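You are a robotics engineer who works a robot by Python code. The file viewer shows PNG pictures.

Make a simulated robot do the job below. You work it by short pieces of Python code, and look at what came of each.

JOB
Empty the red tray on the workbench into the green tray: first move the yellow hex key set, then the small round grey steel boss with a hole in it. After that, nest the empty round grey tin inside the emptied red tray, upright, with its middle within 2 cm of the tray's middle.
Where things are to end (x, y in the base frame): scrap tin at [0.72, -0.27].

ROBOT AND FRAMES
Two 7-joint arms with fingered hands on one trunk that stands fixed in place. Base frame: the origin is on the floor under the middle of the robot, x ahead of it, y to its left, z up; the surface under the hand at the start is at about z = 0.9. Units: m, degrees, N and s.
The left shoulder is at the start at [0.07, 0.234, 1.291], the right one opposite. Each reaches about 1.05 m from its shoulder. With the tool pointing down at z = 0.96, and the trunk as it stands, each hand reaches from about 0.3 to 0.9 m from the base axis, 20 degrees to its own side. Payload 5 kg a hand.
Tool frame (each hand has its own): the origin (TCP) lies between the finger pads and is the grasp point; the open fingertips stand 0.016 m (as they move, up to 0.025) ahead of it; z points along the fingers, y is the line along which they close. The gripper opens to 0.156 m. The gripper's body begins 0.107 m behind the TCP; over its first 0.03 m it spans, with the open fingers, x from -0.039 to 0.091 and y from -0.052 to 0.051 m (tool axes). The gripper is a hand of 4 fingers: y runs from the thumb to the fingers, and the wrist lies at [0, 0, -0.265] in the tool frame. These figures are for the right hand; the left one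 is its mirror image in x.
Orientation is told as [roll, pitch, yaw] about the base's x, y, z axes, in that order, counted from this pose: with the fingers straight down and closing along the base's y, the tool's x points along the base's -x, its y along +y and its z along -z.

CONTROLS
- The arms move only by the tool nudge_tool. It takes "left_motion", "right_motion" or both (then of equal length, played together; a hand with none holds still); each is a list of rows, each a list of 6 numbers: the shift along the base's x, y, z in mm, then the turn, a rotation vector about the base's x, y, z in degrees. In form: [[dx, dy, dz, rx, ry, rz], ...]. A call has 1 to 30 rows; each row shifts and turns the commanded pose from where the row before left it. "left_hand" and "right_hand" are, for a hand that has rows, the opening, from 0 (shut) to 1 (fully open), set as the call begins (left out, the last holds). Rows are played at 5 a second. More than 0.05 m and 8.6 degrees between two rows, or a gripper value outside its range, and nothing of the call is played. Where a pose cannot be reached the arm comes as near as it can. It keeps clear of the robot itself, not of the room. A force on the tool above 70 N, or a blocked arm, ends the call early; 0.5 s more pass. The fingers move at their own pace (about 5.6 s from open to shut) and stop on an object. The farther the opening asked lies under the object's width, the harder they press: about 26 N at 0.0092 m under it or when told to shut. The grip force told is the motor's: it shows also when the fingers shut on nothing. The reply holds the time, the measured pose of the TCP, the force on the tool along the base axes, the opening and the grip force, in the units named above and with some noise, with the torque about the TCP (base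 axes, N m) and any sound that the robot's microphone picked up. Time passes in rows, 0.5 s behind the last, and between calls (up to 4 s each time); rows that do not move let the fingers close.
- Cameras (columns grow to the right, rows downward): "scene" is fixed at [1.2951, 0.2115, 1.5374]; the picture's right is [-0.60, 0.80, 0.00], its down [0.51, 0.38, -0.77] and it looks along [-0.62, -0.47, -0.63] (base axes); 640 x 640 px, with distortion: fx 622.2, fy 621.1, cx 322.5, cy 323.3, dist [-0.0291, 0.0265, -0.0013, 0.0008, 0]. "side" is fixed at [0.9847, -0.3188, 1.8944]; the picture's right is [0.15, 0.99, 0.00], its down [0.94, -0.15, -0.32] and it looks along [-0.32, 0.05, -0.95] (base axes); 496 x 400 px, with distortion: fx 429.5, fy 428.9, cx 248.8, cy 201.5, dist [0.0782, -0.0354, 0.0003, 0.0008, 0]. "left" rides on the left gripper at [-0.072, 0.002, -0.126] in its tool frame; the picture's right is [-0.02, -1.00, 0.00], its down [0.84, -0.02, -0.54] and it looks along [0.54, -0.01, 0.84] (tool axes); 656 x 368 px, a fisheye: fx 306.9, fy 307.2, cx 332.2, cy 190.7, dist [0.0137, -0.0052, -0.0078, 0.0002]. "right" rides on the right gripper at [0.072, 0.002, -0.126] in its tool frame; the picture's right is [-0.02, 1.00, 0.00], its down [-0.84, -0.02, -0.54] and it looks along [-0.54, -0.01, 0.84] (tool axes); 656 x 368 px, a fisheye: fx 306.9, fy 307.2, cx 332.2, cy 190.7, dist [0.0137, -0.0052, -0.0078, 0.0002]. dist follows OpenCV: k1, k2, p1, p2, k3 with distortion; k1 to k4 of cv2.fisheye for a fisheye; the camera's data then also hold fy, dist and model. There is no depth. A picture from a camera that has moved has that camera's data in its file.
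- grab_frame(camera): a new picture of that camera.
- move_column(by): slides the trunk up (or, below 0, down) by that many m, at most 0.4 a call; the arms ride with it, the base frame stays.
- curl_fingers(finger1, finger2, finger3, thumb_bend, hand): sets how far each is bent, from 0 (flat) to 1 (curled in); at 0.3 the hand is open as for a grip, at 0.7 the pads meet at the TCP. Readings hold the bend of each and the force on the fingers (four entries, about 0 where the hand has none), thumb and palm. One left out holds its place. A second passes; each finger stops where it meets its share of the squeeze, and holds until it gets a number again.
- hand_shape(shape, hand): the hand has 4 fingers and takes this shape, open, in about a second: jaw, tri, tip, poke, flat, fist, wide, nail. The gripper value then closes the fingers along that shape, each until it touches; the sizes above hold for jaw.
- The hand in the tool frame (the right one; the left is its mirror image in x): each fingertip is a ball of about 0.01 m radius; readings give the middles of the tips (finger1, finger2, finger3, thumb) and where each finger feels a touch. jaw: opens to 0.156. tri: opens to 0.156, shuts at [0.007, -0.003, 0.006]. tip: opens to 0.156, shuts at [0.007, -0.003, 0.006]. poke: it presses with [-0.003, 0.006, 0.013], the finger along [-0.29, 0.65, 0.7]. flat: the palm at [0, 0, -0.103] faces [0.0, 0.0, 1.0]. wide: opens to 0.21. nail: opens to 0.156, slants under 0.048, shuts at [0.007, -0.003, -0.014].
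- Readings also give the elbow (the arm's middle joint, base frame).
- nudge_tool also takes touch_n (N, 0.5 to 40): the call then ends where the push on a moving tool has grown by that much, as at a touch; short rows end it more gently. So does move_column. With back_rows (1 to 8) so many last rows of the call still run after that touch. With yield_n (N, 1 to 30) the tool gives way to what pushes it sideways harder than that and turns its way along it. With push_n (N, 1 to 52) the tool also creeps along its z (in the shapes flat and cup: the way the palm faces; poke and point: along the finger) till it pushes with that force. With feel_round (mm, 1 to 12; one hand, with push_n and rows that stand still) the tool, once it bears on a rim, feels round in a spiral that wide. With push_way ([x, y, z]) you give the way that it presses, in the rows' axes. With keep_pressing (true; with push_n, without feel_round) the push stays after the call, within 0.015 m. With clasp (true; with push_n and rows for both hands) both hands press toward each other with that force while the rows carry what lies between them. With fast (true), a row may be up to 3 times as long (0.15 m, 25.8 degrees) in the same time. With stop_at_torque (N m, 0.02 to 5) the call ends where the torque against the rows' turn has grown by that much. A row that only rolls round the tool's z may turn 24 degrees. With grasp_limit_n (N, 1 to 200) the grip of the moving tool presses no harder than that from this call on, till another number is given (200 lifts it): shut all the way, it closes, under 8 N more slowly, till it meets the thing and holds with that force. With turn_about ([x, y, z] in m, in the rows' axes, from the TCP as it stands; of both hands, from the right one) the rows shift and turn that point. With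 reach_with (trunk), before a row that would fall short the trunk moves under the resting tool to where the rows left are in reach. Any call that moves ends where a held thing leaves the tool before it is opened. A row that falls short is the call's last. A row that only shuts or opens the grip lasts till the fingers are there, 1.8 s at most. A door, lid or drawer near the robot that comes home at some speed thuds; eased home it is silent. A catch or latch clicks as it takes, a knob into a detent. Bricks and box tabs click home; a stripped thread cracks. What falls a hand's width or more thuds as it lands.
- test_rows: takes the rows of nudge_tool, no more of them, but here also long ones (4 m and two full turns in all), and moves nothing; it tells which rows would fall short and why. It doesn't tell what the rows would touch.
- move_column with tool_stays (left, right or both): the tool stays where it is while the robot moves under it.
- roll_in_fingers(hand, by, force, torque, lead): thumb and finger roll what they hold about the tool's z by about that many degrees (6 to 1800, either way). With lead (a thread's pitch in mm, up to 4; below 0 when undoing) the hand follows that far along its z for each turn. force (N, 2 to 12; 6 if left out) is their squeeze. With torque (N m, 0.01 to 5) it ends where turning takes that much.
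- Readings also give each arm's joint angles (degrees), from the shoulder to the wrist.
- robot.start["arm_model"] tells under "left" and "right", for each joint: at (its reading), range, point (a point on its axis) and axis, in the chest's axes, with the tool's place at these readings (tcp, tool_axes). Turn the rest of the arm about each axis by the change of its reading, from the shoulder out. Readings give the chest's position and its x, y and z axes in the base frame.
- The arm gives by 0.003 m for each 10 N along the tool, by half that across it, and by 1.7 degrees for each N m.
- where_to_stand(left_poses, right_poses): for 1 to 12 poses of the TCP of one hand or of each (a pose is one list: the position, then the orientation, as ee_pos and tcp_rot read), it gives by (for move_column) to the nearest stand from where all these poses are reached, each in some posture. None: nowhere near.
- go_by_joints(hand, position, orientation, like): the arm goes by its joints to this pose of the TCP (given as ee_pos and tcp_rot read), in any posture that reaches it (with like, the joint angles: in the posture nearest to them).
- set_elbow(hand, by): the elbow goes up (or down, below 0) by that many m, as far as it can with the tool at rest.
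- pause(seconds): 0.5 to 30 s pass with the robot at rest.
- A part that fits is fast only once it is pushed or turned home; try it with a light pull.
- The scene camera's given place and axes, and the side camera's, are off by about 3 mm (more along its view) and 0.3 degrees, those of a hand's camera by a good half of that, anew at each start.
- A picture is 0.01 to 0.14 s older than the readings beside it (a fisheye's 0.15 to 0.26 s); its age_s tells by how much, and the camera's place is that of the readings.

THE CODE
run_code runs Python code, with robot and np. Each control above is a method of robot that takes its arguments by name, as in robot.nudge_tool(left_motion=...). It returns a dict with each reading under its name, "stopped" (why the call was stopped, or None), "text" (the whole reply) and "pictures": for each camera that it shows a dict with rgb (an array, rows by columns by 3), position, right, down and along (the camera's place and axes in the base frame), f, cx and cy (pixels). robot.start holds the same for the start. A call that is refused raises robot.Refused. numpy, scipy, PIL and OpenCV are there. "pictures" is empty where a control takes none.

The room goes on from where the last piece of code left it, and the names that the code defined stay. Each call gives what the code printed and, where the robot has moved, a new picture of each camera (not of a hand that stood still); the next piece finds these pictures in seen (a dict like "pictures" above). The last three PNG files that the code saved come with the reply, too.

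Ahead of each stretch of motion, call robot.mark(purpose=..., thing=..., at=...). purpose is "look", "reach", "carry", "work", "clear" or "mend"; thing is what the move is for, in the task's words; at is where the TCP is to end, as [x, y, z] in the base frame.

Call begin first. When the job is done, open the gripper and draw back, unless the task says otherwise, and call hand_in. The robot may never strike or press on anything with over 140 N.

Request:
begin()

```text
The code runs in /workdir/runs/start0.
clock: 0.0
left_ee_pos: [0.6712, 0.0132, 1.1628]
left_tcp_rot: [0.1, 0.0, 0.0]
left_wrist_force: [-0.2, -1.1, 0.4]
left_torque: [0.0, 0.01, 0.0]
left_opening: 0.1558
left_gripper_force: 0.0
left_shape: jaw
left_bend: [0.3, 0.3, 0.3, 0.3]
left_finger forces: [0.1, 0.1, 0.0, 0.0, 0.0, 0.0]
left_fingertips: [[-0.0221, 0.0884, 0.0066], [0.0217, 0.0878, 0.0058], [0.0218, -0.088, 0.0057], [-0.0218, -0.0879, 0.0055]]
left_joint angles: [98.0, 21.4, -83.7, 65.9, -86.9, 101.5, -44.8]
left_elbow: [0.4039, 0.3306, 1.3401]
right_ee_pos: [0.5079, -0.5377, 1.1638]
right_tcp_rot: [0.0, 0.1, 0.2]
right_wrist_force: [-0.6, 0.1, 0.1]
right_torque: [0.0, 0.02, -0.02]
right_opening: 0.1557
right_gripper_force: 0.0
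right_shape: jaw
right_bend: [0.3, 0.3, 0.3, 0.3]
right_finger forces: [0.0, 0.0, 0.1, 0.0, 0.0, 0.0]
right_fingertips: [[0.0218, 0.0868, 0.0063], [-0.0217, 0.0872, 0.0064], [-0.0224, -0.0871, 0.0057], [0.0219, -0.0861, 0.006]]
right_joint angles: [8.6, 110.5, -7.9, 91.4, -69.7, 90.7, 88.5]
right_elbow: [0.0837, -0.5631, 1.4121]
trunk travel left (down, up): [-0.676, 0.264]
chest position: [0.0001, -0.0001, 1.2898]
chest axes: [[1.0, 0.0002, -0.0002], [-0.0002, 1.0, 0.0002], [0.0002, -0.0002, 1.0]]
at 0 s; pictures: scene, right, left, side
```

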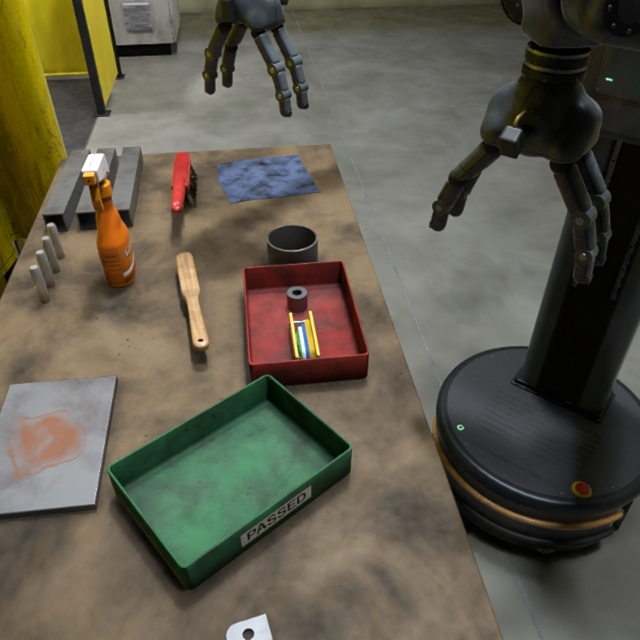

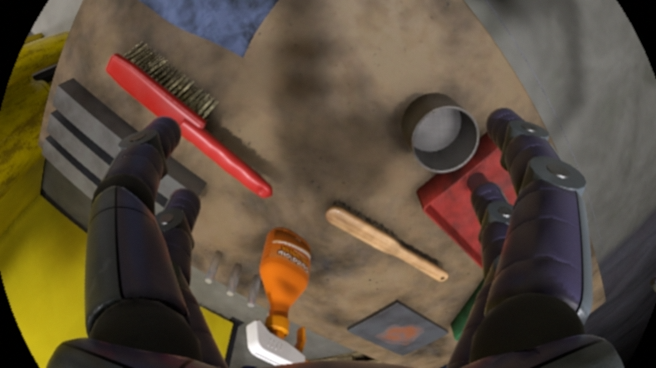

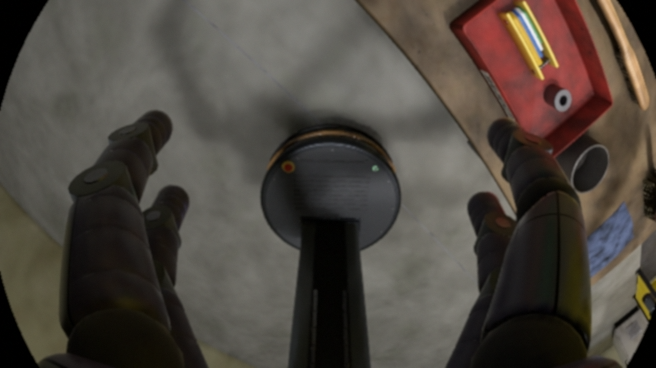

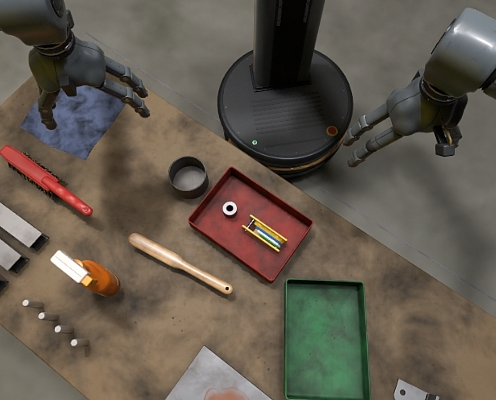

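```python
import cv2, json
from PIL import Image
S=robot.start
print(S.keys())
P=S['pictures']
for k,v in P.items():
    print(k,{a:(b if a!='rgb' else b.shape) for a,b in v.items()})
print(S['arm_model'])
def crop(p,box,sc,name):
    im=Image.fromarray(p['rgb']).crop(box)
    im=im.resize((im.width*sc,im.height*sc),Image.BICUBIC); im.save(name)
crop(P['side'],(150,140,330,300),6,'a.png')
crop(P['scene'],(220,210,390,400),6,'b.png')
crop(P['left'],(440,0,640,210),5,'c.png')
```

```text
dict_keys(['stopped', 'text', 'clock', 'left_ee_pos', 'left_tcp_rot', 'left_wrist_force', 'left_torque', 'left_opening', 'left_gripper_force', 'left_shape', 'left_bend', 'left_finger forces', 'left_fingertips', 'left_joint angles', 'left_elbow', 'right_ee_pos', 'right_tcp_rot', 'right_wrist_force', 'right_torque', 'right_opening', 'right_gripper_force', 'right_shape', 'right_bend', 'right_finger forces', 'right_fingertips', 'right_joint angles', 'right_elbow', 'trunk travel left (down, up)', 'chest position', 'chest axes', 'pictures', 'arm_model'])
scene {'position': array([1.2951, 0.2115, 1.5374]), 'right': array([-0.6032,  0.7976,  0.    ]), 'down': array([ 0.5064,  0.383 , -0.7726]), 'along': array([-0.6162, -0.466 , -0.6349]), 'f': 622.2, 'cx': 322.5, 'cy': 323.3, 'fy': 621.1, 'dist': array([-0.0291,  0.0265, -0.0013,  0.0008,  0.    ]), 'model': 'radial', 'age_s': 0.056, 'rgb': (640, 640, 3)}
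right {'position': array([ 0.437 , -0.5368,  1.2911]), 'right': array([0.0228, 0.9997, 0.0011]), 'down': array([ 0.8378, -0.0197,  0.5456]), 'along': array([ 0.5454, -0.0115, -0.8381]), 'f': 306.9, 'cx': 332.2, 'cy': 190.7, 'fy': 307.2, 'dist': array([ 0.0137, -0.0052, -0.0078,  0.0002]), 'model': 'fisheye', 'age_s': 0.197, 'rgb': (368, 656, 3)}
left {'position': array([0.744 , 0.0131, 1.2877]), 'right': array([ 2.550e-02, -9.997e-01, -6.000e-04]), 'down': array([-0.8387, -0.0217,  0.5443]), 'along': array([-0.5441, -0.0134, -0.8389]), 'f': 306.9, 'cx': 332.2, 'cy': 190.7, 'fy': 307.2, 'dist': array([ 0.0137, -0.0052, -0.0078,  0.0002]), 'model': 'fisheye', 'age_s': 0.249, 'rgb': (368, 656, 3)}
side {'position': array([ 0.9847, -0.3188,  1.8944]), 'right': array([0.155 , 0.9879, 0.    ]), 'down': array([ 0.9359, -0.1469, -0.3202]), 'along': array([-0.3163,  0.0496, -0.9473]), 'f': 429.5, 'cx': 248.8, 'cy': 201.5, 'fy': 428.9, 'dist': array([ 0.0782, -0.0354,  0.0003,  0.0008,  0.    ]), 'model': 'radial', 'age_s': 0.093, 'rgb': (400, 496, 3)}
{'left': {'at': [98.03, 21.43, -83.71, 65.92, -86.85, 101.45, -44.77], 'range': [[-66.0, 170.0], [-23.0, 147.0], [-147.0, 147.0], [2.0, 144.0], [-164.0, 164.0], [-115.0, 115.0], [-172.0, 172.0]], 'point': [[0.0698, 0.1573, 0.0001], [0.0698, 0.2339, 0.0], [0.167, 0.2724, 0.0138], [0.405, 0.3319, 0.051], [0.5213, 0.2612, 0.0797], [0.6716, 0.0135, 0.1368], [0.6716, 0.0135, 0.0818]], 'axis': [[0.0, -1.0, 0.0002], [-0.1399, 0.0002, 0.9902], [-0.9217, -0.3655, -0.1302], [0.1787, -0.1022, -0.9786], [-0.6904, 0.6956, -0.1988], [0.7098, 0.7044, -0.0001], [-0.0001, 0.0002, 1.0]], 'slides': [False, False, False, False, False, False, False], 'tcp': [0.6716, 0.0135, -0.1278], 'tool_axes': [[-1.0, -0.0002, -0.0001], [-0.0002, 1.0, -0.0002], [0.0001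, -0.0002, -1.0]]}, 'right': {'at': [8.55, 110.48, -7.88, 91.38, -69.73, 90.68, 88.49], 'range': [[-66.0, 170.0], [-23.0, 147.0], [-147.0, 147.0], [2.0, 144.0], [-164.0, 164.0], [-115.0, 115.0], [-172.0, 172.0]], 'point': [[0.0698, -0.1567, 0.0001], [0.0698, -0.2333, 0.0001], [0.0643, -0.3321, 0.0366], [0.0843, -0.5641, 0.1225], [0.2185, -0.5983, 0.1355], [0.5075, -0.5378, 0.1389], [0.5075, -0.5378, 0.0839]], 'axis': [[0.0, -1.0, 0.0002], [-0.9889, 0.0, -0.1489], [-0.0521, -0.9367, 0.3462], [-0.0025, 0.3468, 0.9379], [0.9996, -0.0255, 0.0121], [0.0255, 0.9997, -0.0002], [0.0001, -0.0002, -1.0]], 'slides': [False, False, False, False, False, False, False], 'tcp': [0.5075, -0.5378, -0.1257], 'tool_axes': [[-1.0, -0.0008, -0.0001], [-0.0008, 1.0, -0.0002], [0.0001, -0.0002, -1.0]]}}
at 0 s; pictures: a.png, b.png, c.png
```

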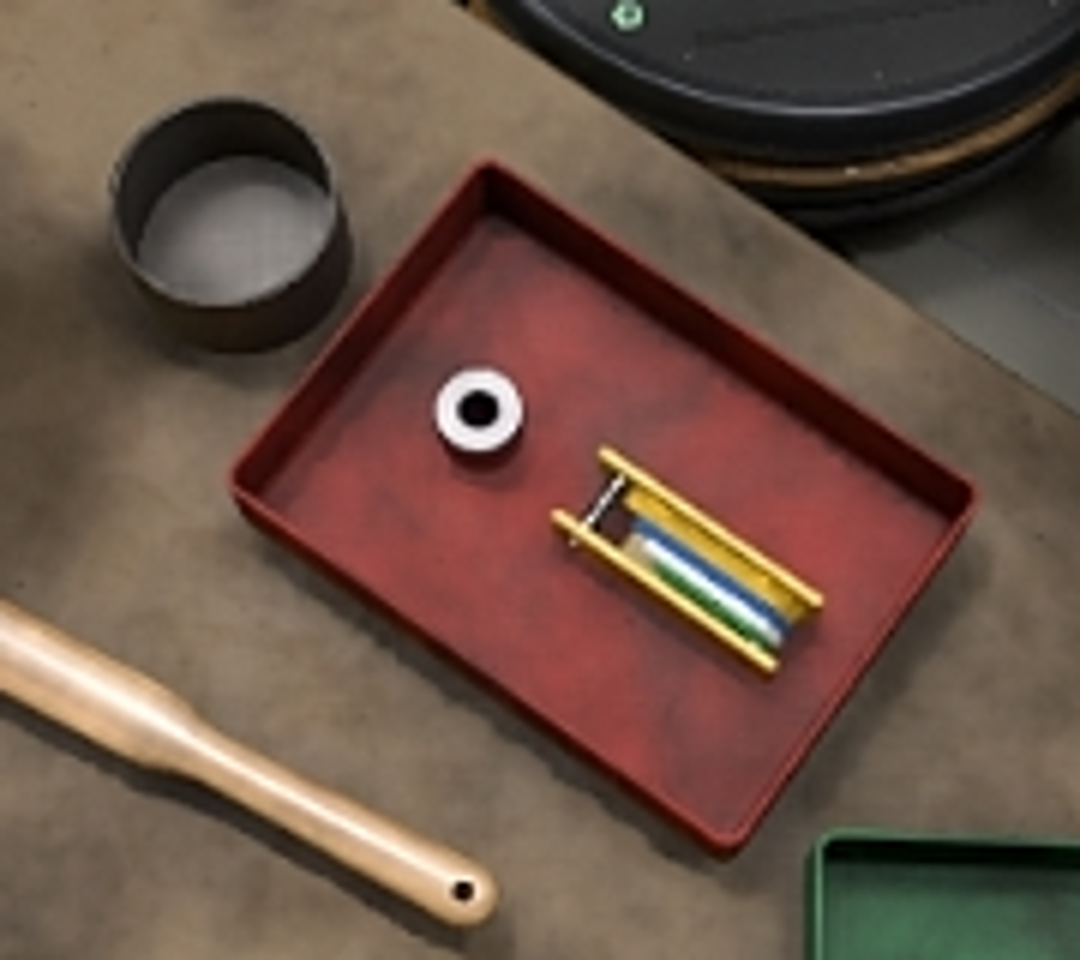

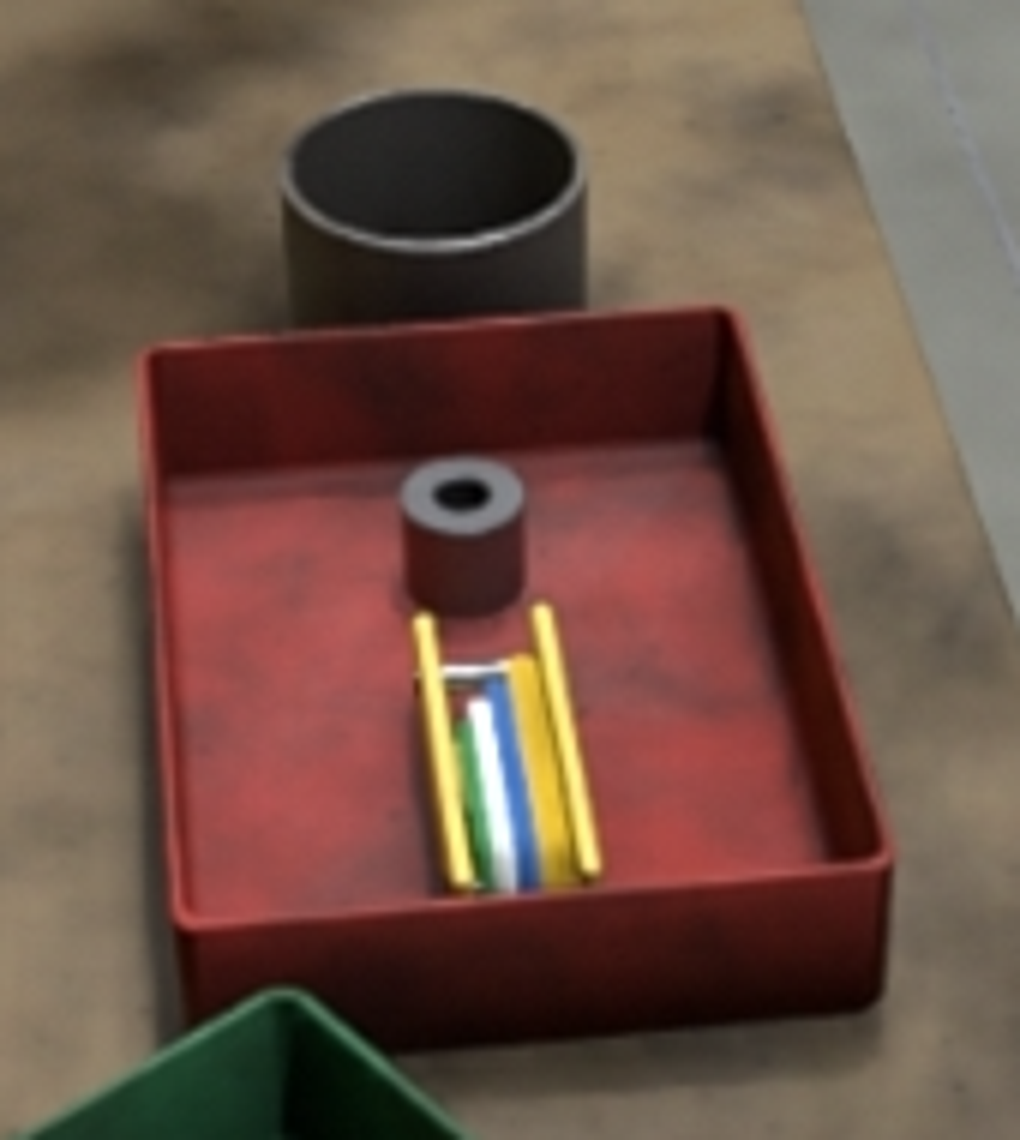

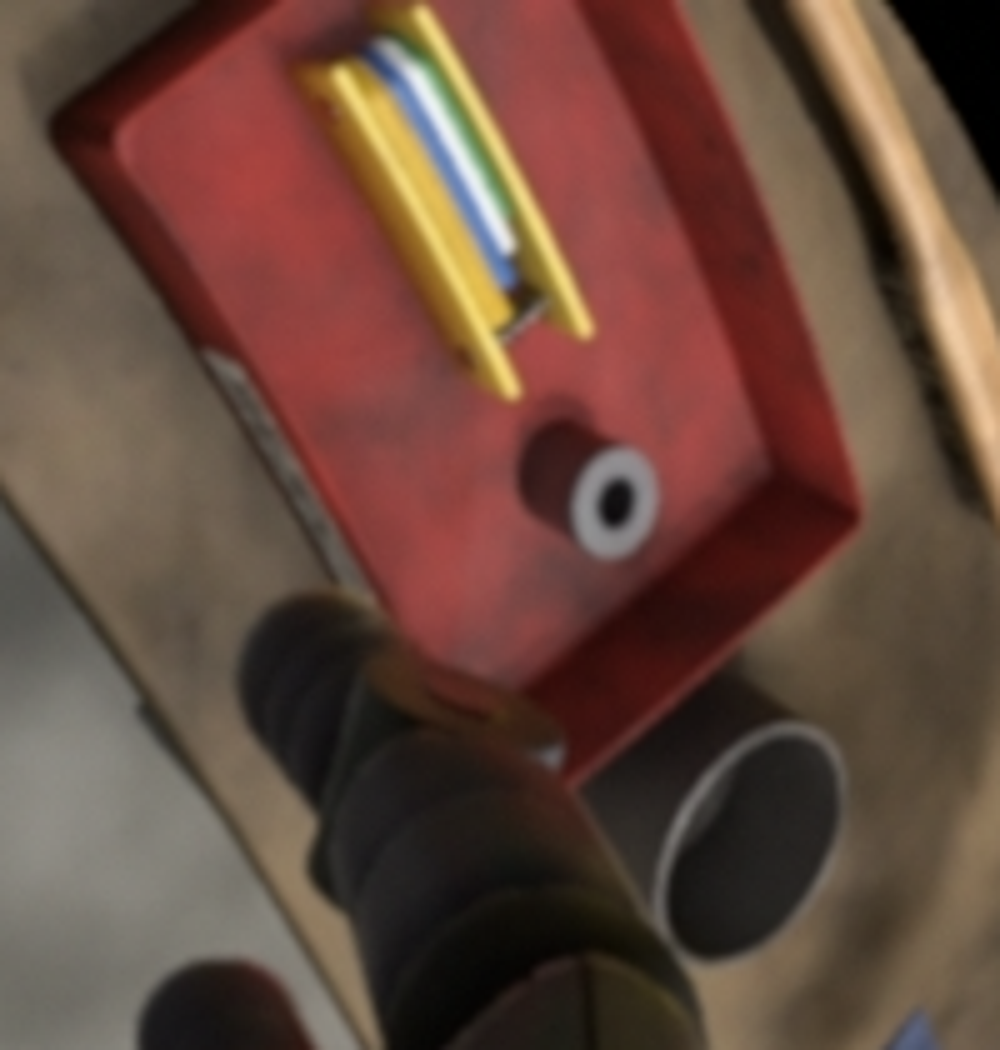

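```python
def KD(p):
    return np.array([[p['f'],0,p['cx']],[0,p['fy'],p['cy']],[0,0,1.]]), np.array(p['dist'],float)
def Rm(p): return np.array([p['right'],p['down'],p['along']]).T
def ray(p,u,v):
    K,D=KD(p); pt=np.array([[[u,v]]],float)
    n=(cv2.fisheye.undistortPoints(pt,K,D) if p['model']=='fisheye' else cv2.undistortPoints(pt,K,D))[0,0]
    d=Rm(p)@np.array([n[0],n[1],1]); return np.array(p['position']),d/np.linalg.norm(d)
def proj(p,X):
    K,D=KD(p); X=np.atleast_2d(np.array(X,float)); c=np.linalg.solve(Rm(p),(X-p['position']).T).T
    c=np.ascontiguousarray(c)
    if p['model']=='fisheye': o=cv2.fisheye.projectPoints(c.reshape(-1,1,3),np.zeros(3),np.zeros(3),K,D)[0]
    else: o=cv2.projectPoints(c.reshape(-1,1,3),np.zeros(3),np.zeros(3),K,D)[0]
    return o.reshape(-1,2)
def atz(p,u,v,z):
    o,d=ray(p,u,v); return o+d*(z-o[2])/d[2]
def tri(*obs):
    A=np.zeros((3,3));b=np.zeros(3);rs=[ray(*o) for o in obs]
    for o,d in rs:
        M=np.eye(3)-np.outer(d,d);A+=M;b+=M@o
    X=np.linalg.solve(A,b)
    return X,[float(np.linalg.norm(np.cross(X-o,d)))*1000 for o,d in rs]
np.set_printoptions(precision=4,suppress=True,linewidth=160)
def A(x,y): return (P['side'],150+(x+.5)/6-.5,140+(y+.5)/6-.5)
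def B(x,y): return (P['scene'],220+(x+.5)/6-.5,210+(y+.5)/6-.5)
def C(x,y): return (P['left'],440+(x+.5)/5-.5,(y+.5)/5-.5)
pts={'boss':[A(479,409),B(462,494),C(615,502)],
'tin':[A(225,202),B(433,168),C(751,845)],
'red_far_robot':[A(487,160),B(735,310)],
'red_far_out':[A(230,485),B(143,352),C(860,520)],
'red_near_robot':[A(980,494),B(890,862)],
'red_near_out':[A(730,852),B(180,926)],
'hex far robot':[A(603,455),B(541,606),C(513,398)],
'hex far out':[A(556,516),B(423,616),C(588,335)],
'hex near robot':[A(821,602),B(592,874),C(338,68)],
'hex near out':[A(775,668),B(461,882),C(420,8)],
}
for k,v in pts.items():
    print(k,*tri(*v), tri(*v[:2])[0])
crop(P['side'],(270,265,400,400),7,'a.png')
crop(P['scene'],(95,360,375,600),4,'b.png')
crop(P['right'],(380,70,540,270),5,'c.png')
```

```text
boss [ 0.6735 -0.3142  0.9349] [1.877299885629769, 2.3046459038511005, 2.474862298818346] [ 0.6709 -0.3151  0.9329]
tin [ 0.5808 -0.4002  0.9597] [1.8832988090393497, 3.1991774031923277, 2.4036773496542003] [ 0.5787 -0.4008  0.9588]
red_far_robot [ 0.5716 -0.2966  0.947 ] [2.2822656348111954, 2.282265634811161] [ 0.5716 -0.2966  0.947 ]
red_far_out [ 0.6922 -0.4122  0.9505] [1.7748083724736259, 2.366805147934831, 1.2041144830197514] [ 0.6914 -0.4126  0.9503]
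red_near_robot [ 0.7386 -0.131   0.9474] [1.6367275329984021, 1.6367275329983404] [ 0.7386 -0.131   0.9474]
red_near_out [ 0.8571 -0.2484  0.9488] [2.0669068912870396, 2.066906891287129] [ 0.8571 -0.2484  0.9488]
hex far robot [ 0.697  -0.269   0.9321] [1.9569271499645622, 2.5542111945688744, 1.1152756085995008] [ 0.6958 -0.2694  0.9312]
hex far out [ 0.7192 -0.2908  0.9328] [1.8711552488271876, 2.5883670002681365, 1.5295058040169227] [ 0.7175 -0.2914  0.9312]
hex near robot [ 0.77   -0.1959  0.932 ] [2.1804694369657844, 2.123594165287004, 2.36765623832022] [ 0.7672 -0.1966  0.9285]
hex near out [ 0.792  -0.2181  0.9327] [1.702215002220676, 1.7117083663648516, 1.7474738639737744] [ 0.7901 -0.2188  0.9304]
at 0 s; pictures: a.png, b.png, c.png
```

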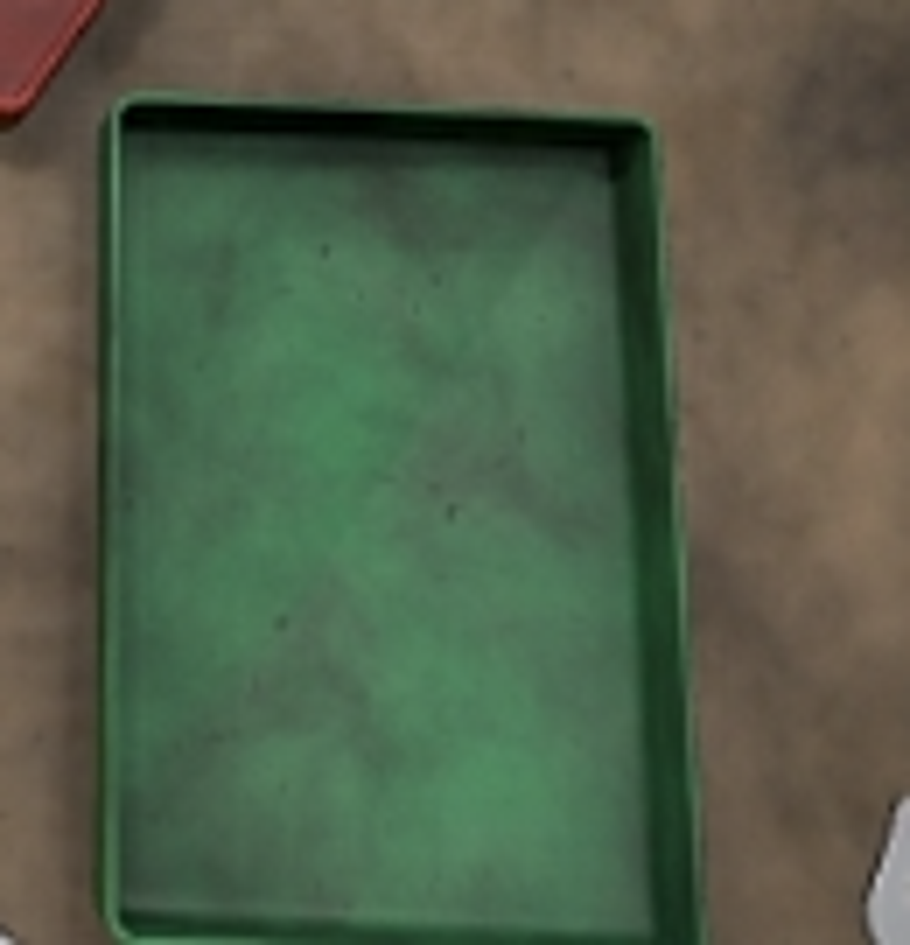

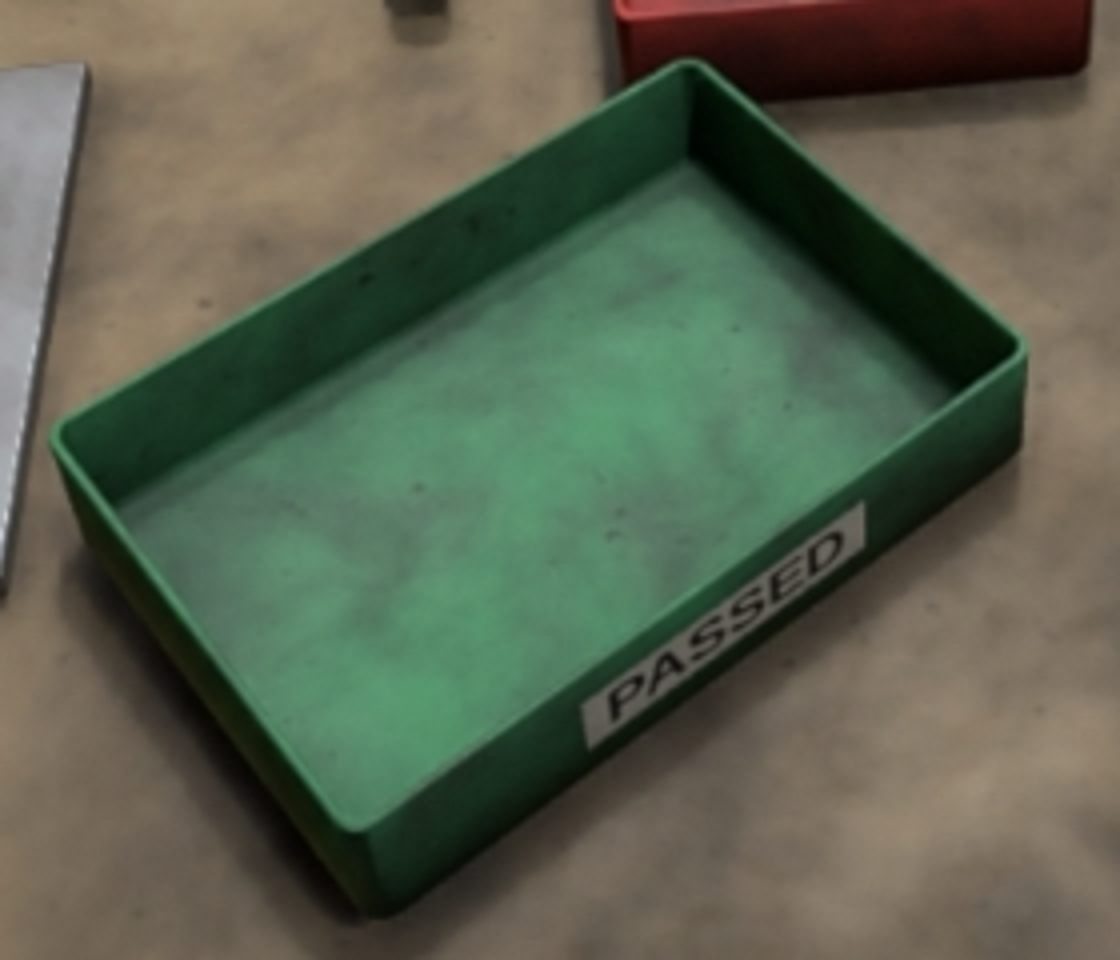

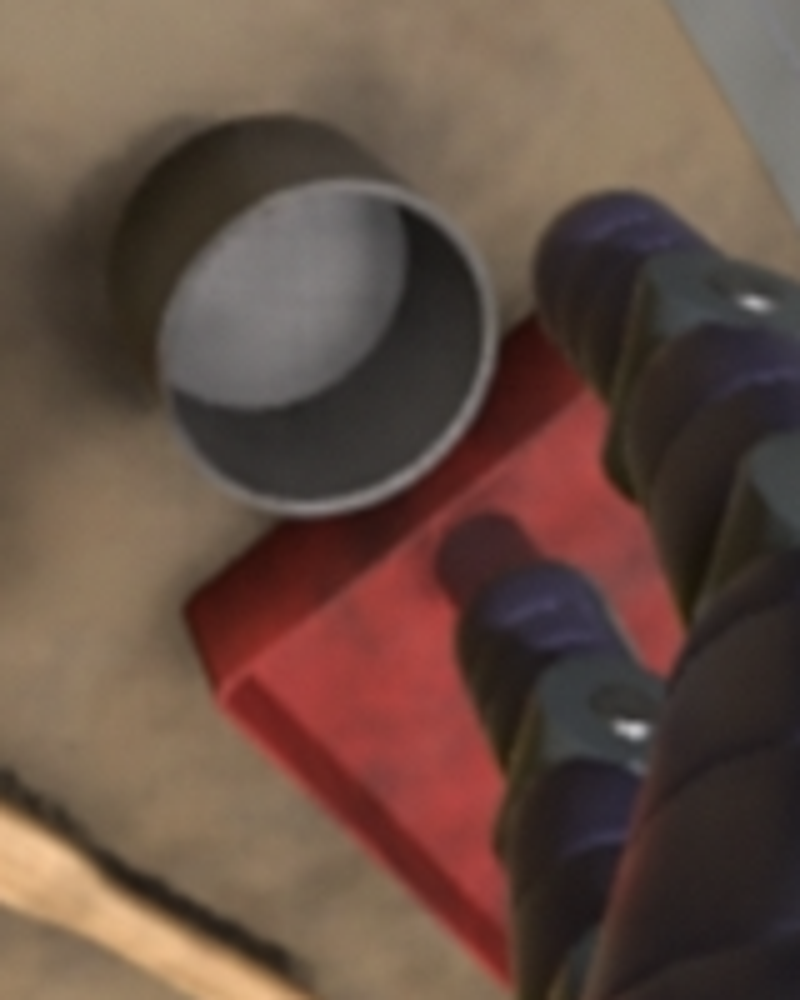

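```python
def A2(x,y): return (P['side'],270+(x+.5)/7-.5,265+(y+.5)/7-.5)
def B2(x,y): return (P['scene'],95+(x+.5)/4-.5,360+(y+.5)/4-.5)
def D2(x,y): return (P['right'],380+(x+.5)/5-.5,70+(y+.5)/5-.5)
print('g1',*tri(A2(117,97),B2(690,60)))
print('g2',*tri(A2(655,121),B2(1026,347)))
print('g3',*tri(A2(112,938),B2(53,438)))
for q in [(690,60),(1026,347),(53,438),(352,832)]: print(atz(*B2(*q),0.944))
print('green inner floor corner',*tri(A2(122,135),B2(688,160)))
print('tin',*tri(A(225,202),B(433,168),C(751,845),D2(328,348)))
print('tin',*tri(C(751,845),D2(328,348)))
print('tin floor',*tri(A(238,247),D2(275,277)))
print('red corner',*tri(A(230,485),B(143,352),C(860,520),D2(216,700)))
print('red corner',*tri(C(860,520),D2(216,700)))
print('red inner floor corner',*tri(B(163,479),C(775,470)))
print('red inner floor corner2',*tri(B(712,438),A(490,215)))
def vert(o,xy):
    p,d=ray(*o); t=np.dot(np.array(xy)-p[:2],d[:2])/np.dot(d[:2],d[:2]); return p+t*d
print('bottom of red corner',vert(D2(185,610),[0.6922,-0.4122]),vert(B(882,1003),[0.7386,-0.131]))
print('bottom green',vert(B2(1022,445),atz(*B2(1026,347),0.944)[:2]))
# tin dia
for f,a,b in [(B,(282,168),(585,168)),(A,(110,202),(340,202))]:
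    print('tin dia',np.linalg.norm(atz(*f(*a),.96)-atz(*f(*b),.96)))
for f,a,b in [(B,(401,494),(524,494)),(A,(435,409),(523,409))]:
    print('boss dia',np.linalg.norm(atz(*f(*a),.935)-atz(*f(*b),.935)))
```

```text
g1 [ 0.8564 -0.2154  0.9476] [0.7266665274960981, 0.7266665274959824]
g2 [ 0.8891 -0.0526  0.9482] [0.22107224061732889, 0.2210722406172876]
g3 [ 1.0882 -0.2608  0.9461] [0.9886636241194717, 0.9886636241192464]
[ 0.853  -0.2176  0.944 ]
[ 0.886  -0.0544  0.944 ]
[ 1.0866 -0.262   0.944 ]
[ 1.1191 -0.1006  0.944 ]
green inner floor corner [ 0.8638 -0.2121  0.9072] [0.03500396912471427, 0.035003969124546445]
tin [ 0.5807 -0.4007  0.9592] [1.3504718181880713, 3.598737012687909, 2.2911586631639924, 0.9737766378921173]
tin [ 0.5822 -0.4011  0.9578] [0.4110648230107622, 0.4110648230110038]
tin floor [ 0.5809 -0.4023  0.9132] [1.0187774768669973, 1.0187774768669071]
red corner [ 0.6925 -0.4125  0.9507] [1.3566842603373153, 2.7600795286343733, 1.168766305219955, 1.3056831737027326]
red corner [ 0.6936 -0.4128  0.9497] [0.6152414145532183, 0.6152414145532402]
red inner floor corner [ 0.6956 -0.4026  0.9145] [0.25386367981780056, 0.25386367981778535]
red inner floor corner2 [ 0.5788 -0.2982  0.9059] [1.9163936113333537, 1.9163936113333662]
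bottom of red corner [ 0.6923 -0.4124  0.906 ] [ 0.7377 -0.1295  0.902 ]
bottom green [ 0.8859 -0.0543  0.896 ]
tin dia 0.08877744780563188
tin dia 0.08962867413184263
boss dia 0.03331943882818132
boss dia 0.03440389429160711
at 0 s; pictures: none, as the robot has not moved
```

```python
from scipy.spatial.transform import Rotation as Ro, Slerp
from scipy.interpolate import CubicSpline, PchipInterpolator
R0=np.diag([-1.,1,-1])
def RR(rpy): return Ro.from_euler('xyz',rpy,degrees=True).as_matrix()@R0
PIN=np.array([0.022,0,0.0125])
def tcp_for(p,rpy,pin=PIN): return np.array(p)-RR(rpy)@pin
GC=np.array([0.990,-0.1565]); ga=np.radians(-11.2); gu=np.array([np.cos(ga),np.sin(ga)]); gv=np.array([-gu[1],gu[0]])
def G(u,v,z): return np.r_[GC+u*gu+v*gv,z]
last=S
def cur(): return np.array(last['right_ee_pos']),np.array(last['right_tcp_rot'])
def rows_from(poses,start=None):
    p,r=start if start is not None else cur(); R=RR(r); out=[]
    for q,e in poses:
        Q=RR(e); out.append([*((np.array(q)-p)*1000),*Ro.from_matrix(Q@R.T).as_rotvec(degrees=True)]); p=np.array(q);R=Q
    return [[float(x) for x in r] for r in out]
HEX=np.array([0.7447,-0.2436,0.922])
for t in (30,35,40):
  for u in (-0.04,-0.025,-0.01):
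    e1=[0,-t,45]; e2=[0,-t,10]
    ps=[(tcp_for(HEX+[0,0,.07],e1),e1),(tcp_for(HEX,e1),e1),(tcp_for(HEX+[0,0,.08],e1),e1),(tcp_for(G(u,-.022,1.0),e2),e2),(tcp_for(G(u,-.022,.92),e2),e2)]
    r=robot.test_rows(right_motion=rows_from(ps))
    w=ps[-1][0]+RR(e2)@[0,0,-.265]
    print(t,u,np.linalg.norm(w-[0.07,-.234,1.29]).round(3),r['text'])
```

```text
30 -0.04 0.769 right hand would fall short: row 4, 5 (row 4: joint 1, 2 at its end (1 is at the shoulder); short by 0.11 m and 17.0 degrees; another posture of the arm reaches the last pose; with reach_with the robot looks for a place from which the rows are in reach)
right fingertips at the last pose, as now bent (base frame): [[0.928, -0.085, 0.927], [0.966, -0.079, 0.949], [0.996, -0.25, 0.948], [0.958, -0.257, 0.926]]
30 -0.025 0.783 right hand would fall short: row 4, 5 (row 4: joint 1, 2 at its end (1 is at the shoulder); short by 0.123 m and 19.0 degrees; another posture of the arm reaches the last pose; with reach_with the robot looks for a place from which the rows are in reach)
right fingertips at the last pose, as now bent (base frame): [[0.943, -0.088, 0.927], [0.981, -0.082, 0.949], [1.01, -0.253, 0.948], [0.973, -0.26, 0.926]]
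30 -0.01 0.798 right hand would fall short: row 4, 5 (row 4: joint 1, 2 at its end (1 is at the shoulder); short by 0.136 m and 19.0 degrees; the last pose is in reach with the trunk moved by -0.1 m; with reach_with the robot looks for a place from which the rows are in reach)
right fingertips at the last pose, as now bent (base frame): [[0.958, -0.091, 0.927], [0.995, -0.085, 0.949], [1.025, -0.256, 0.948], [0.988, -0.263, 0.926]]
35 -0.04 0.75 right hand would fall short: row 4, 5 (row 4: joint 1, 2 at its end (1 is at the shoulder); short by 0.092 m and 15.0 degrees; another posture of the arm reaches the last pose; with reach_with the robot looks for a place from which the rows are in reach)
right fingertips at the last pose, as now bent (base frame): [[0.928, -0.086, 0.926], [0.963, -0.079, 0.952], [0.993, -0.251, 0.951], [0.958, -0.257, 0.926]]
35 -0.025 0.764 right hand would fall short: row 4, 5 (row 4: joint 1, 2 at its end (1 is at the shoulder); short by 0.105 m and 16.0 degrees; another posture of the arm reaches the last pose; with reach_with the robot looks for a place from which the rows are in reach)
right fingertips at the last pose, as now bent (base frame): [[0.942, -0.088, 0.926], [0.978, -0.082, 0.952], [1.008, -0.254, 0.951], [0.972, -0.26, 0.926]]
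35 -0.01 0.779 right hand would fall short: row 4, 5 (row 4: joint 1, 2 at its end (1 is at the shoulder); short by 0.118 m and 17.0 degrees; another posture of the arm reaches the last pose; with reach_with the robot looks for a place from which the rows are in reach)
right fingertips at the last pose, as now bent (base frame): [[0.957, -0.091, 0.926], [0.993, -0.085, 0.952], [1.022, -0.257, 0.951], [0.987, -0.263, 0.926]]
40 -0.04 0.732 right hand would fall short: row 4, 5 (row 4: joint 1, 2 at its end (1 is at the shoulder); short by 0.076 m and 12.0 degrees; another posture of the arm reaches the last pose; with reach_with the robot looks for a place from which the rows are in reach)
right fingertips at the last pose, as now bent (base frame): [[0.927, -0.086, 0.926], [0.96, -0.08, 0.954], [0.99, -0.251, 0.954], [0.957, -0.257, 0.926]]
40 -0.025 0.747 right hand would fall short: row 4, 5 (row 4: joint 1, 2 at its end (1 is at the shoulder); short by 0.089 m and 14.0 degrees; another posture of the arm reaches the last pose; with reach_with the robot looks for a place from which the rows are in reach)
right fingertips at the last pose, as now bent (base frame): [[0.942, -0.089, 0.926], [0.975, -0.083, 0.954], [1.005, -0.254, 0.954], [0.972, -0.26, 0.926]]
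40 -0.01 0.761 right hand would fall short: row 4, 5 (row 4: joint 1, 2 at its end (1 is at the shoulder); short by 0.102 m and 15.0 degrees; another posture of the arm reaches the last pose; with reach_with the robot looks for a place from which the rows are in reach)
right fingertips at the last pose, as now bent (base frame): [[0.957, -0.091, 0.926], [0.99, -0.086, 0.954], [1.02, -0.257, 0.954], [0.987, -0.263, 0.926]]
at 0 s; pictures: scene, side
```

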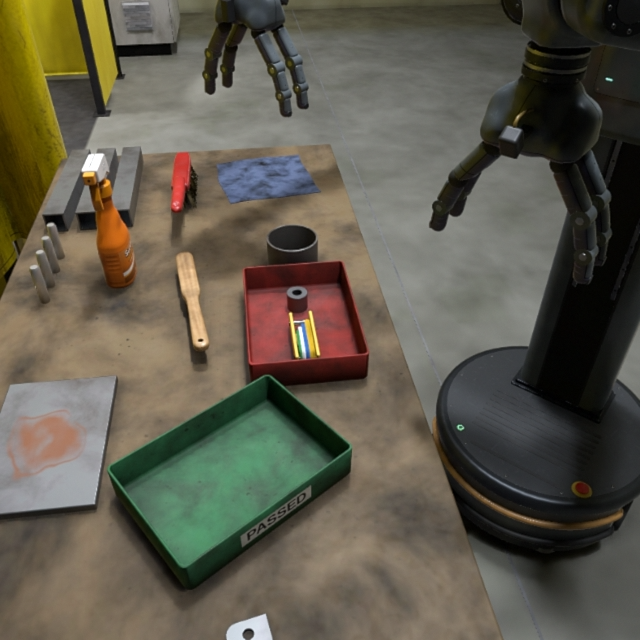

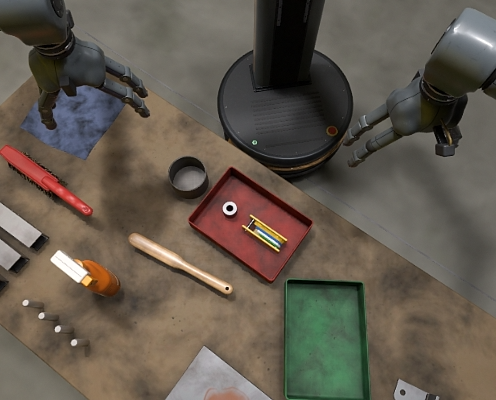

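```python
from scipy.optimize import least_squares
AM=S['arm_model']['right']; CH=np.array(S['chest position'])
def fk(q,M=AM):
    Rr=np.eye(3);t=np.zeros(3);ps=[]
    for i in range(7):
        a=np.array(M['axis'][i]);a/=np.linalg.norm(a);p=np.array(M['point'][i])
        ps.append(Rr@p+t+CH)
        Q=Ro.from_rotvec(a*np.radians(q[i]-M['at'][i])).as_matrix()
        t=Rr@(p-Q@p)+t;Rr=Rr@Q
    return Rr@np.array(M['tcp'])+t+CH,Rr@np.array(M['tool_axes']).T,np.array(ps)
lo,hi=np.array(AM['range']).T
def ik(p,e,q0,w=2e-5):
    Rt=RR(e)
    def f(q):
        x,Rx,_=fk(q); return np.r_[x-p,0.3*Ro.from_matrix(Rx@Rt.T).as_rotvec(),w*(q-q0)]
    s=least_squares(f,np.clip(q0,lo+1,hi-1),bounds=(lo,hi)); return s.x,np.linalg.norm(s.fun[:6])
qs=np.array(S['right_joint angles'])
e1=[0,-37,45]; e2=[0,-37,10]
hov=tcp_for(HEX+[-.025,-.025,.13],e1)
for q0 in ([50,60,-30,80,-60,60,30],[60,60,-50,80,-80,60,30],[75,60,-70,80,-80,60,30],[90,60,-90,80,-80,60,30]):
    q,err=ik(hov,e1,np.array(q0,float)); print('hover',q.round(1),round(err,4),'elbow',fk(q)[2][3])
    path=np.array([fk(qs+(q-qs)*s)[0] for s in np.linspace(0,1,7)]); print(path.round(3).tolist())
    for p,e in [(tcp_for(HEX,e1),e1),(tcp_for(G(-.025,-.022,1.0),e2),e2),(tcp_for(G(-.025,-.022,.922),e2),e2),(tcp_for(G(-.07,.03,1.0),e2),e2)]:
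        q,err=ik(p,e,q); ps=fk(q)[2]
        seg=np.linspace(ps[3],ps[5],40); L=np.array([[.693,-.075,1.157],[.649,-.075,1.157],[.693,-.06,1.22],[.649,-.06,1.22],[.67,-.03,1.28]])
        print('  ',q.round(1),round(err,4),'elbow',ps[3],'wrist',ps[5],'to left hand',np.linalg.norm(seg[:,None]-L[None],axis=2).min().round(3))
print('bottle top',tri((P['side'],70,267),(P['scene'],95,163)))
```

```text
hover [ 52.8  62.1 -44.4  88.4 -89.9  67.9  61.2] 0.0 elbow [ 0.2315 -0.5332  1.197 ]
[[0.507, -0.538, 1.164], [0.53, -0.536, 1.13], [0.561, -0.516, 1.098], [0.601, -0.477, 1.073], [0.645, -0.419, 1.06], [0.689, -0.347, 1.06], [0.727, -0.261, 1.075]]
   [ 46.3  54.9 -48.8  80.8 -94.1  57.1  56.3] 0.0 elbow [ 0.2457 -0.5069  1.1523] wrist [ 0.6393 -0.3491  1.1566] to left hand 0.274
   [  76.3   18.4  -58.7   33.9 -120.2   56.5   91.1] 0.0 elbow [ 0.4066 -0.318   1.2259] wrist [ 0.8143 -0.1992  1.2346] to left hand 0.168
   [  71.9   15.6  -58.4   28.1 -120.    49.4   88.1] 0.0 elbow [ 0.4042 -0.3012  1.1989] wrist [ 0.8143 -0.1992  1.1566] to left hand 0.15
   [  74.4   20.5  -61.5   47.2 -124.3   59.8  103.3] 0.0 elbow [ 0.4009 -0.3298  1.214 ] wrist [ 0.7803 -0.1394  1.2346] to left hand 0.111
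hover [ 59.5  64.7 -53.9  88.4 -85.7  64.5  61. ] 0.0 elbow [ 0.2299 -0.5398  1.2184]
[[0.507, -0.538, 1.164], [0.529, -0.538, 1.129], [0.56, -0.518, 1.097], [0.601, -0.477, 1.072], [0.645, -0.419, 1.059], [0.689, -0.346, 1.06], [0.727, -0.261, 1.075]]
   [ 52.4  57.4 -58.1  80.8 -89.3  53.6  56.5] 0.0 elbow [ 0.2492 -0.5145  1.174 ] wrist [ 0.6393 -0.3491  1.1566] to left hand 0.274
   [  79.    19.3  -67.5   33.3 -112.6   54.4   92. ] 0.0 elbow [ 0.4078 -0.3212  1.2375] wrist [ 0.8143 -0.1992  1.2346] to left hand 0.169
   [  74.2   16.3  -67.2   27.5 -112.3   47.7   88.9] 0.0 elbow [ 0.4061 -0.3033  1.2079] wrist [ 0.8143 -0.1992  1.1566] to left hand 0.151
   [  78.2   21.7  -70.4   46.6 -117.2   57.2  104.9] 0.0 elbow [ 0.4031 -0.3345  1.2318] wrist [ 0.7803 -0.1394  1.2346] to left hand 0.112
hover [ 73.1  67.7 -71.8  88.5 -79.   59.3  60.2] 0.0 elbow [ 0.2283 -0.5467  1.2527]
[[0.507, -0.538, 1.164], [0.527, -0.54, 1.128], [0.559, -0.519, 1.094], [0.6, -0.475, 1.069], [0.646, -0.414, 1.057], [0.69, -0.341, 1.06], [0.727, -0.261, 1.075]]
   [ 64.7  60.2 -75.7  80.9 -81.   47.8  55.9] 0.0 elbow [ 0.2562 -0.5227  1.2109] wrist [ 0.6393 -0.3491  1.1566] to left hand 0.274
   [ 84.2  20.2 -84.   32.7 -98.1  50.5  93.1] 0.0 elbow [ 0.4097 -0.3239  1.2587] wrist [ 0.8143 -0.1992  1.2346] to left hand 0.17
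   [ 78.4  17.  -83.7  26.9 -97.4  44.4  89.7] 0.0 elbow [ 0.4092 -0.305   1.2239] wrist [ 0.8143 -0.1992  1.1566] to left hand 0.151
   [  85.5   22.5  -87.4   45.8 -103.7   51.9  106.9] 0.0 elbow [ 0.4064 -0.3374  1.2651] wrist [ 0.7803 -0.1394  1.2346] to left hand 0.112
hover [ 87.7  68.8 -90.3  88.8 -72.6  54.6  58.9] 0.0 elbow [ 0.2278 -0.5491  1.2836]
[[0.507, -0.538, 1.164], [0.525, -0.541, 1.125], [0.558, -0.516, 1.088], [0.602, -0.467, 1.063], [0.649, -0.402, 1.054], [0.692, -0.33, 1.059], [0.727, -0.261, 1.075]]
   [ 77.5  61.1 -93.5  81.3 -72.5  42.4  54.2] 0.0 elbow [ 0.2636 -0.5252  1.2452] wrist [ 0.6393 -0.3491  1.1566] to left hand 0.274
   [  89.3   19.9 -100.9   32.7  -82.8   46.5   93.1] 0.0 elbow [ 0.4112 -0.323   1.2797] wrist [ 0.8143 -0.1992  1.2346] to left hand 0.17
   [  82.6   16.9 -100.4   26.9  -81.8   41.    89.7] 0.0 elbow [ 0.412  -0.3045  1.2396] wrist [ 0.8143 -0.1992  1.1566] to left hand 0.152
   [  92.8   21.6 -104.8   45.5  -89.    46.3  107.6] 0.0 elbow [ 0.4085 -0.333   1.2984] wrist [ 0.7803 -0.1394  1.2346] to left hand 0.113
bottle top (array([ 0.796 , -0.6106,  1.122 ]), [3.7752411756359217, 3.7752411756358786])
at 0 s; pictures: none, as the robot has not moved
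```

```python
def show(r):
    global last; last=r
    print('stopped:',r['stopped'],'t',r['clock'])
    for k in ['ee_pos','tcp_rot','wrist_force','torque','opening','gripper_force','finger forces','fingertips','joint angles']: print(' ',k,r.get('right_'+k))
    print('  chest',r.get('chest position'))
    print('  tips base',tips(r).round(4).tolist())
    for l in r['text'].split('\n'):
        if not l.startswith(('left_','right_','clock','chest','trunk')): print('  >',l)
def tips(r): return np.array(r['right_ee_pos'])+np.array(r['right_fingertips'])@RR(r['right_tcp_rot']).T
def ease(n):
    s=np.arange(1,n+1)/n; return 0.25*s+0.75*(3*s**2-2*s**3)
def line(p,e,n):
    p0,e0=cur(); return [(p0+(np.array(p)-p0)*s,e0+(np.array(e)-e0)*s) for s in ease(n)]
robot.mark(purpose='reach',thing='yellow hex key set',at=[float(x) for x in tcp_for(HEX,e1)])
r=robot.go_by_joints(hand='right',position=[float(x) for x in hov],orientation=e1,like=[62,65,-57,88,-85,64,61]); show(r)
if r['stopped'] is None:
    r=robot.nudge_tool(right_motion=rows_from(line(tcp_for(HEX+[-.008,-.008,.055],e1),e1,15)),right_hand=0.062/0.156); show(r)
```

```text
stopped: None t 3.5
  ee_pos [0.7272, -0.2619, 1.0751]
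  tcp_rot [0.2, -37.1, 44.7]
  wrist_force [0.2, 0.3, -0.2]
  torque [0.01, -0.02, 0.0]
  opening 0.1557
  gripper_force 0.0
  finger forces [0.1, 0.0, 0.1, 0.0, 0.0, 0.0]
  fingertips [[0.0218, 0.0868, 0.0063], [-0.0217, 0.0872, 0.0064], [-0.0224, -0.0871, 0.0057], [0.0219, -0.0861, 0.006]]
  joint angles [62.2, 65.6, -57.6, 88.4, -84.2, 63.2, 61.0]
  chest [0.0, -0.0001, 1.2897]
  tips base [[0.6563, -0.2099, 1.0572], [0.6808, -0.1851, 1.0833], [0.8037, -0.3087, 1.0838], [0.778, -0.3327, 1.0569]]
stopped: None t 7.0
  ee_pos [0.7443, -0.2437, 0.9996]
  tcp_rot [-0.1, -37.1, 45.2]
  wrist_force [0.0, 0.1, 0.5]
  torque [-0.04, 0.0, -0.01]
  opening 0.0624
  gripper_force 0.1
  finger forces [0.1, 0.0, 0.0, 0.0, 0.0, 0.0]
  fingertips [[0.0223, 0.04, 0.0065], [-0.0218, 0.0408, 0.0055], [-0.0218, -0.0412, 0.0058], [0.0219, -0.0407, 0.0052]]
  joint angles [57.8, 61.2, -59.9, 84.5, -86.8, 56.9, 58.6]
  chest [0.0002, -0.0, 1.2897]
  tips base [[0.7062, -0.2253, 0.9809], [0.73, -0.2002, 1.0083], [0.7882, -0.2579, 1.0082], [0.7631, -0.2826, 0.9823]]
  > right joints allow a turn about the tool's z of: [110.0, -230.0]
at 7 s; pictures: scene, right, side
```

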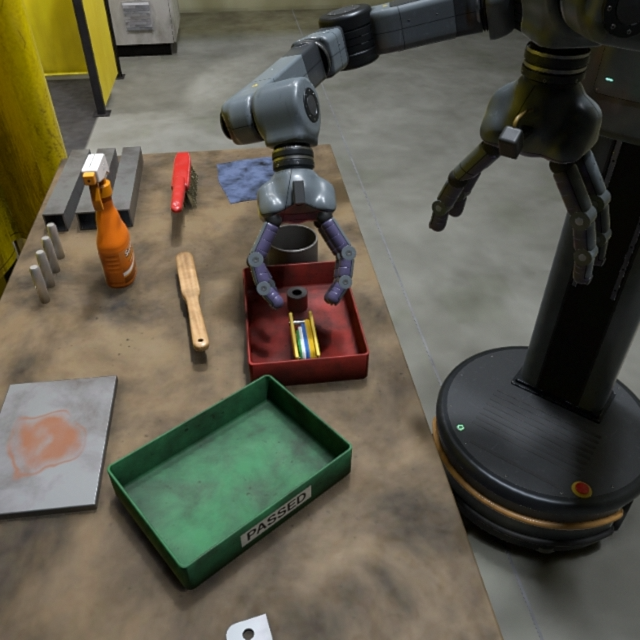

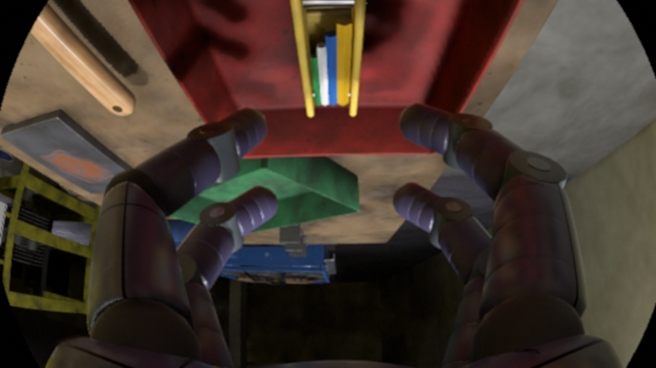

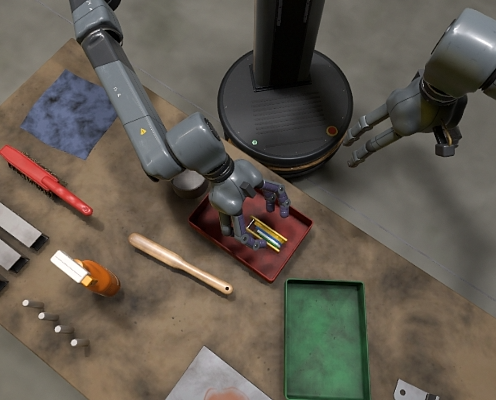

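```python
Q1=dict(seen)
crop(Q1['scene'],(230,170,380,370),6,'b.png')
crop(Q1['right'],(220,0,460,160),5,'c.png')
crop(Q1['side'],(190,150,320,290),7,'a.png')
print({k:v for k,v in Q1['right'].items() if k!='rgb'})
for c in ('scene','side','right'): print(c,proj(Q1[c],tips(last)).round(1).tolist())
print(proj(Q1['right'],[[0.77,-0.1959,0.932],[0.792,-0.2181,0.9327],[0.697,-0.269,0.9321],[0.7192,-0.2908,0.9328]]))
```

```text
{'position': array([ 0.6498, -0.3374,  1.0568]), 'right': array([-0.6961,  0.7178,  0.014 ]), 'down': array([0.2547, 0.2286, 0.9396]), 'along': array([ 0.6713,  0.6576, -0.3421]), 'f': 306.9, 'cx': 332.2, 'cy': 190.7, 'fy': 307.2, 'dist': array([ 0.0137, -0.0052, -0.0078,  0.0002]), 'model': 'fisheye', 'age_s': 0.211}
scene [[327.1, 299.3], [331.4, 298.4], [273.2, 303.5], [272.5, 303.0]]
side [[270.9, 209.6], [284.9, 214.4], [262.9, 244.7], [249.5, 237.9]]
right [[418.1, 123.6], [410.7, 202.4], [257.8, 205.1], [245.3, 129.3]]
[[354.6344 115.2803]
 [311.2359 116.8262]
 [364.2283  -7.2042]
 [295.5185  -4.3897]]
at 7 s; pictures: b.png, c.png, a.png
```

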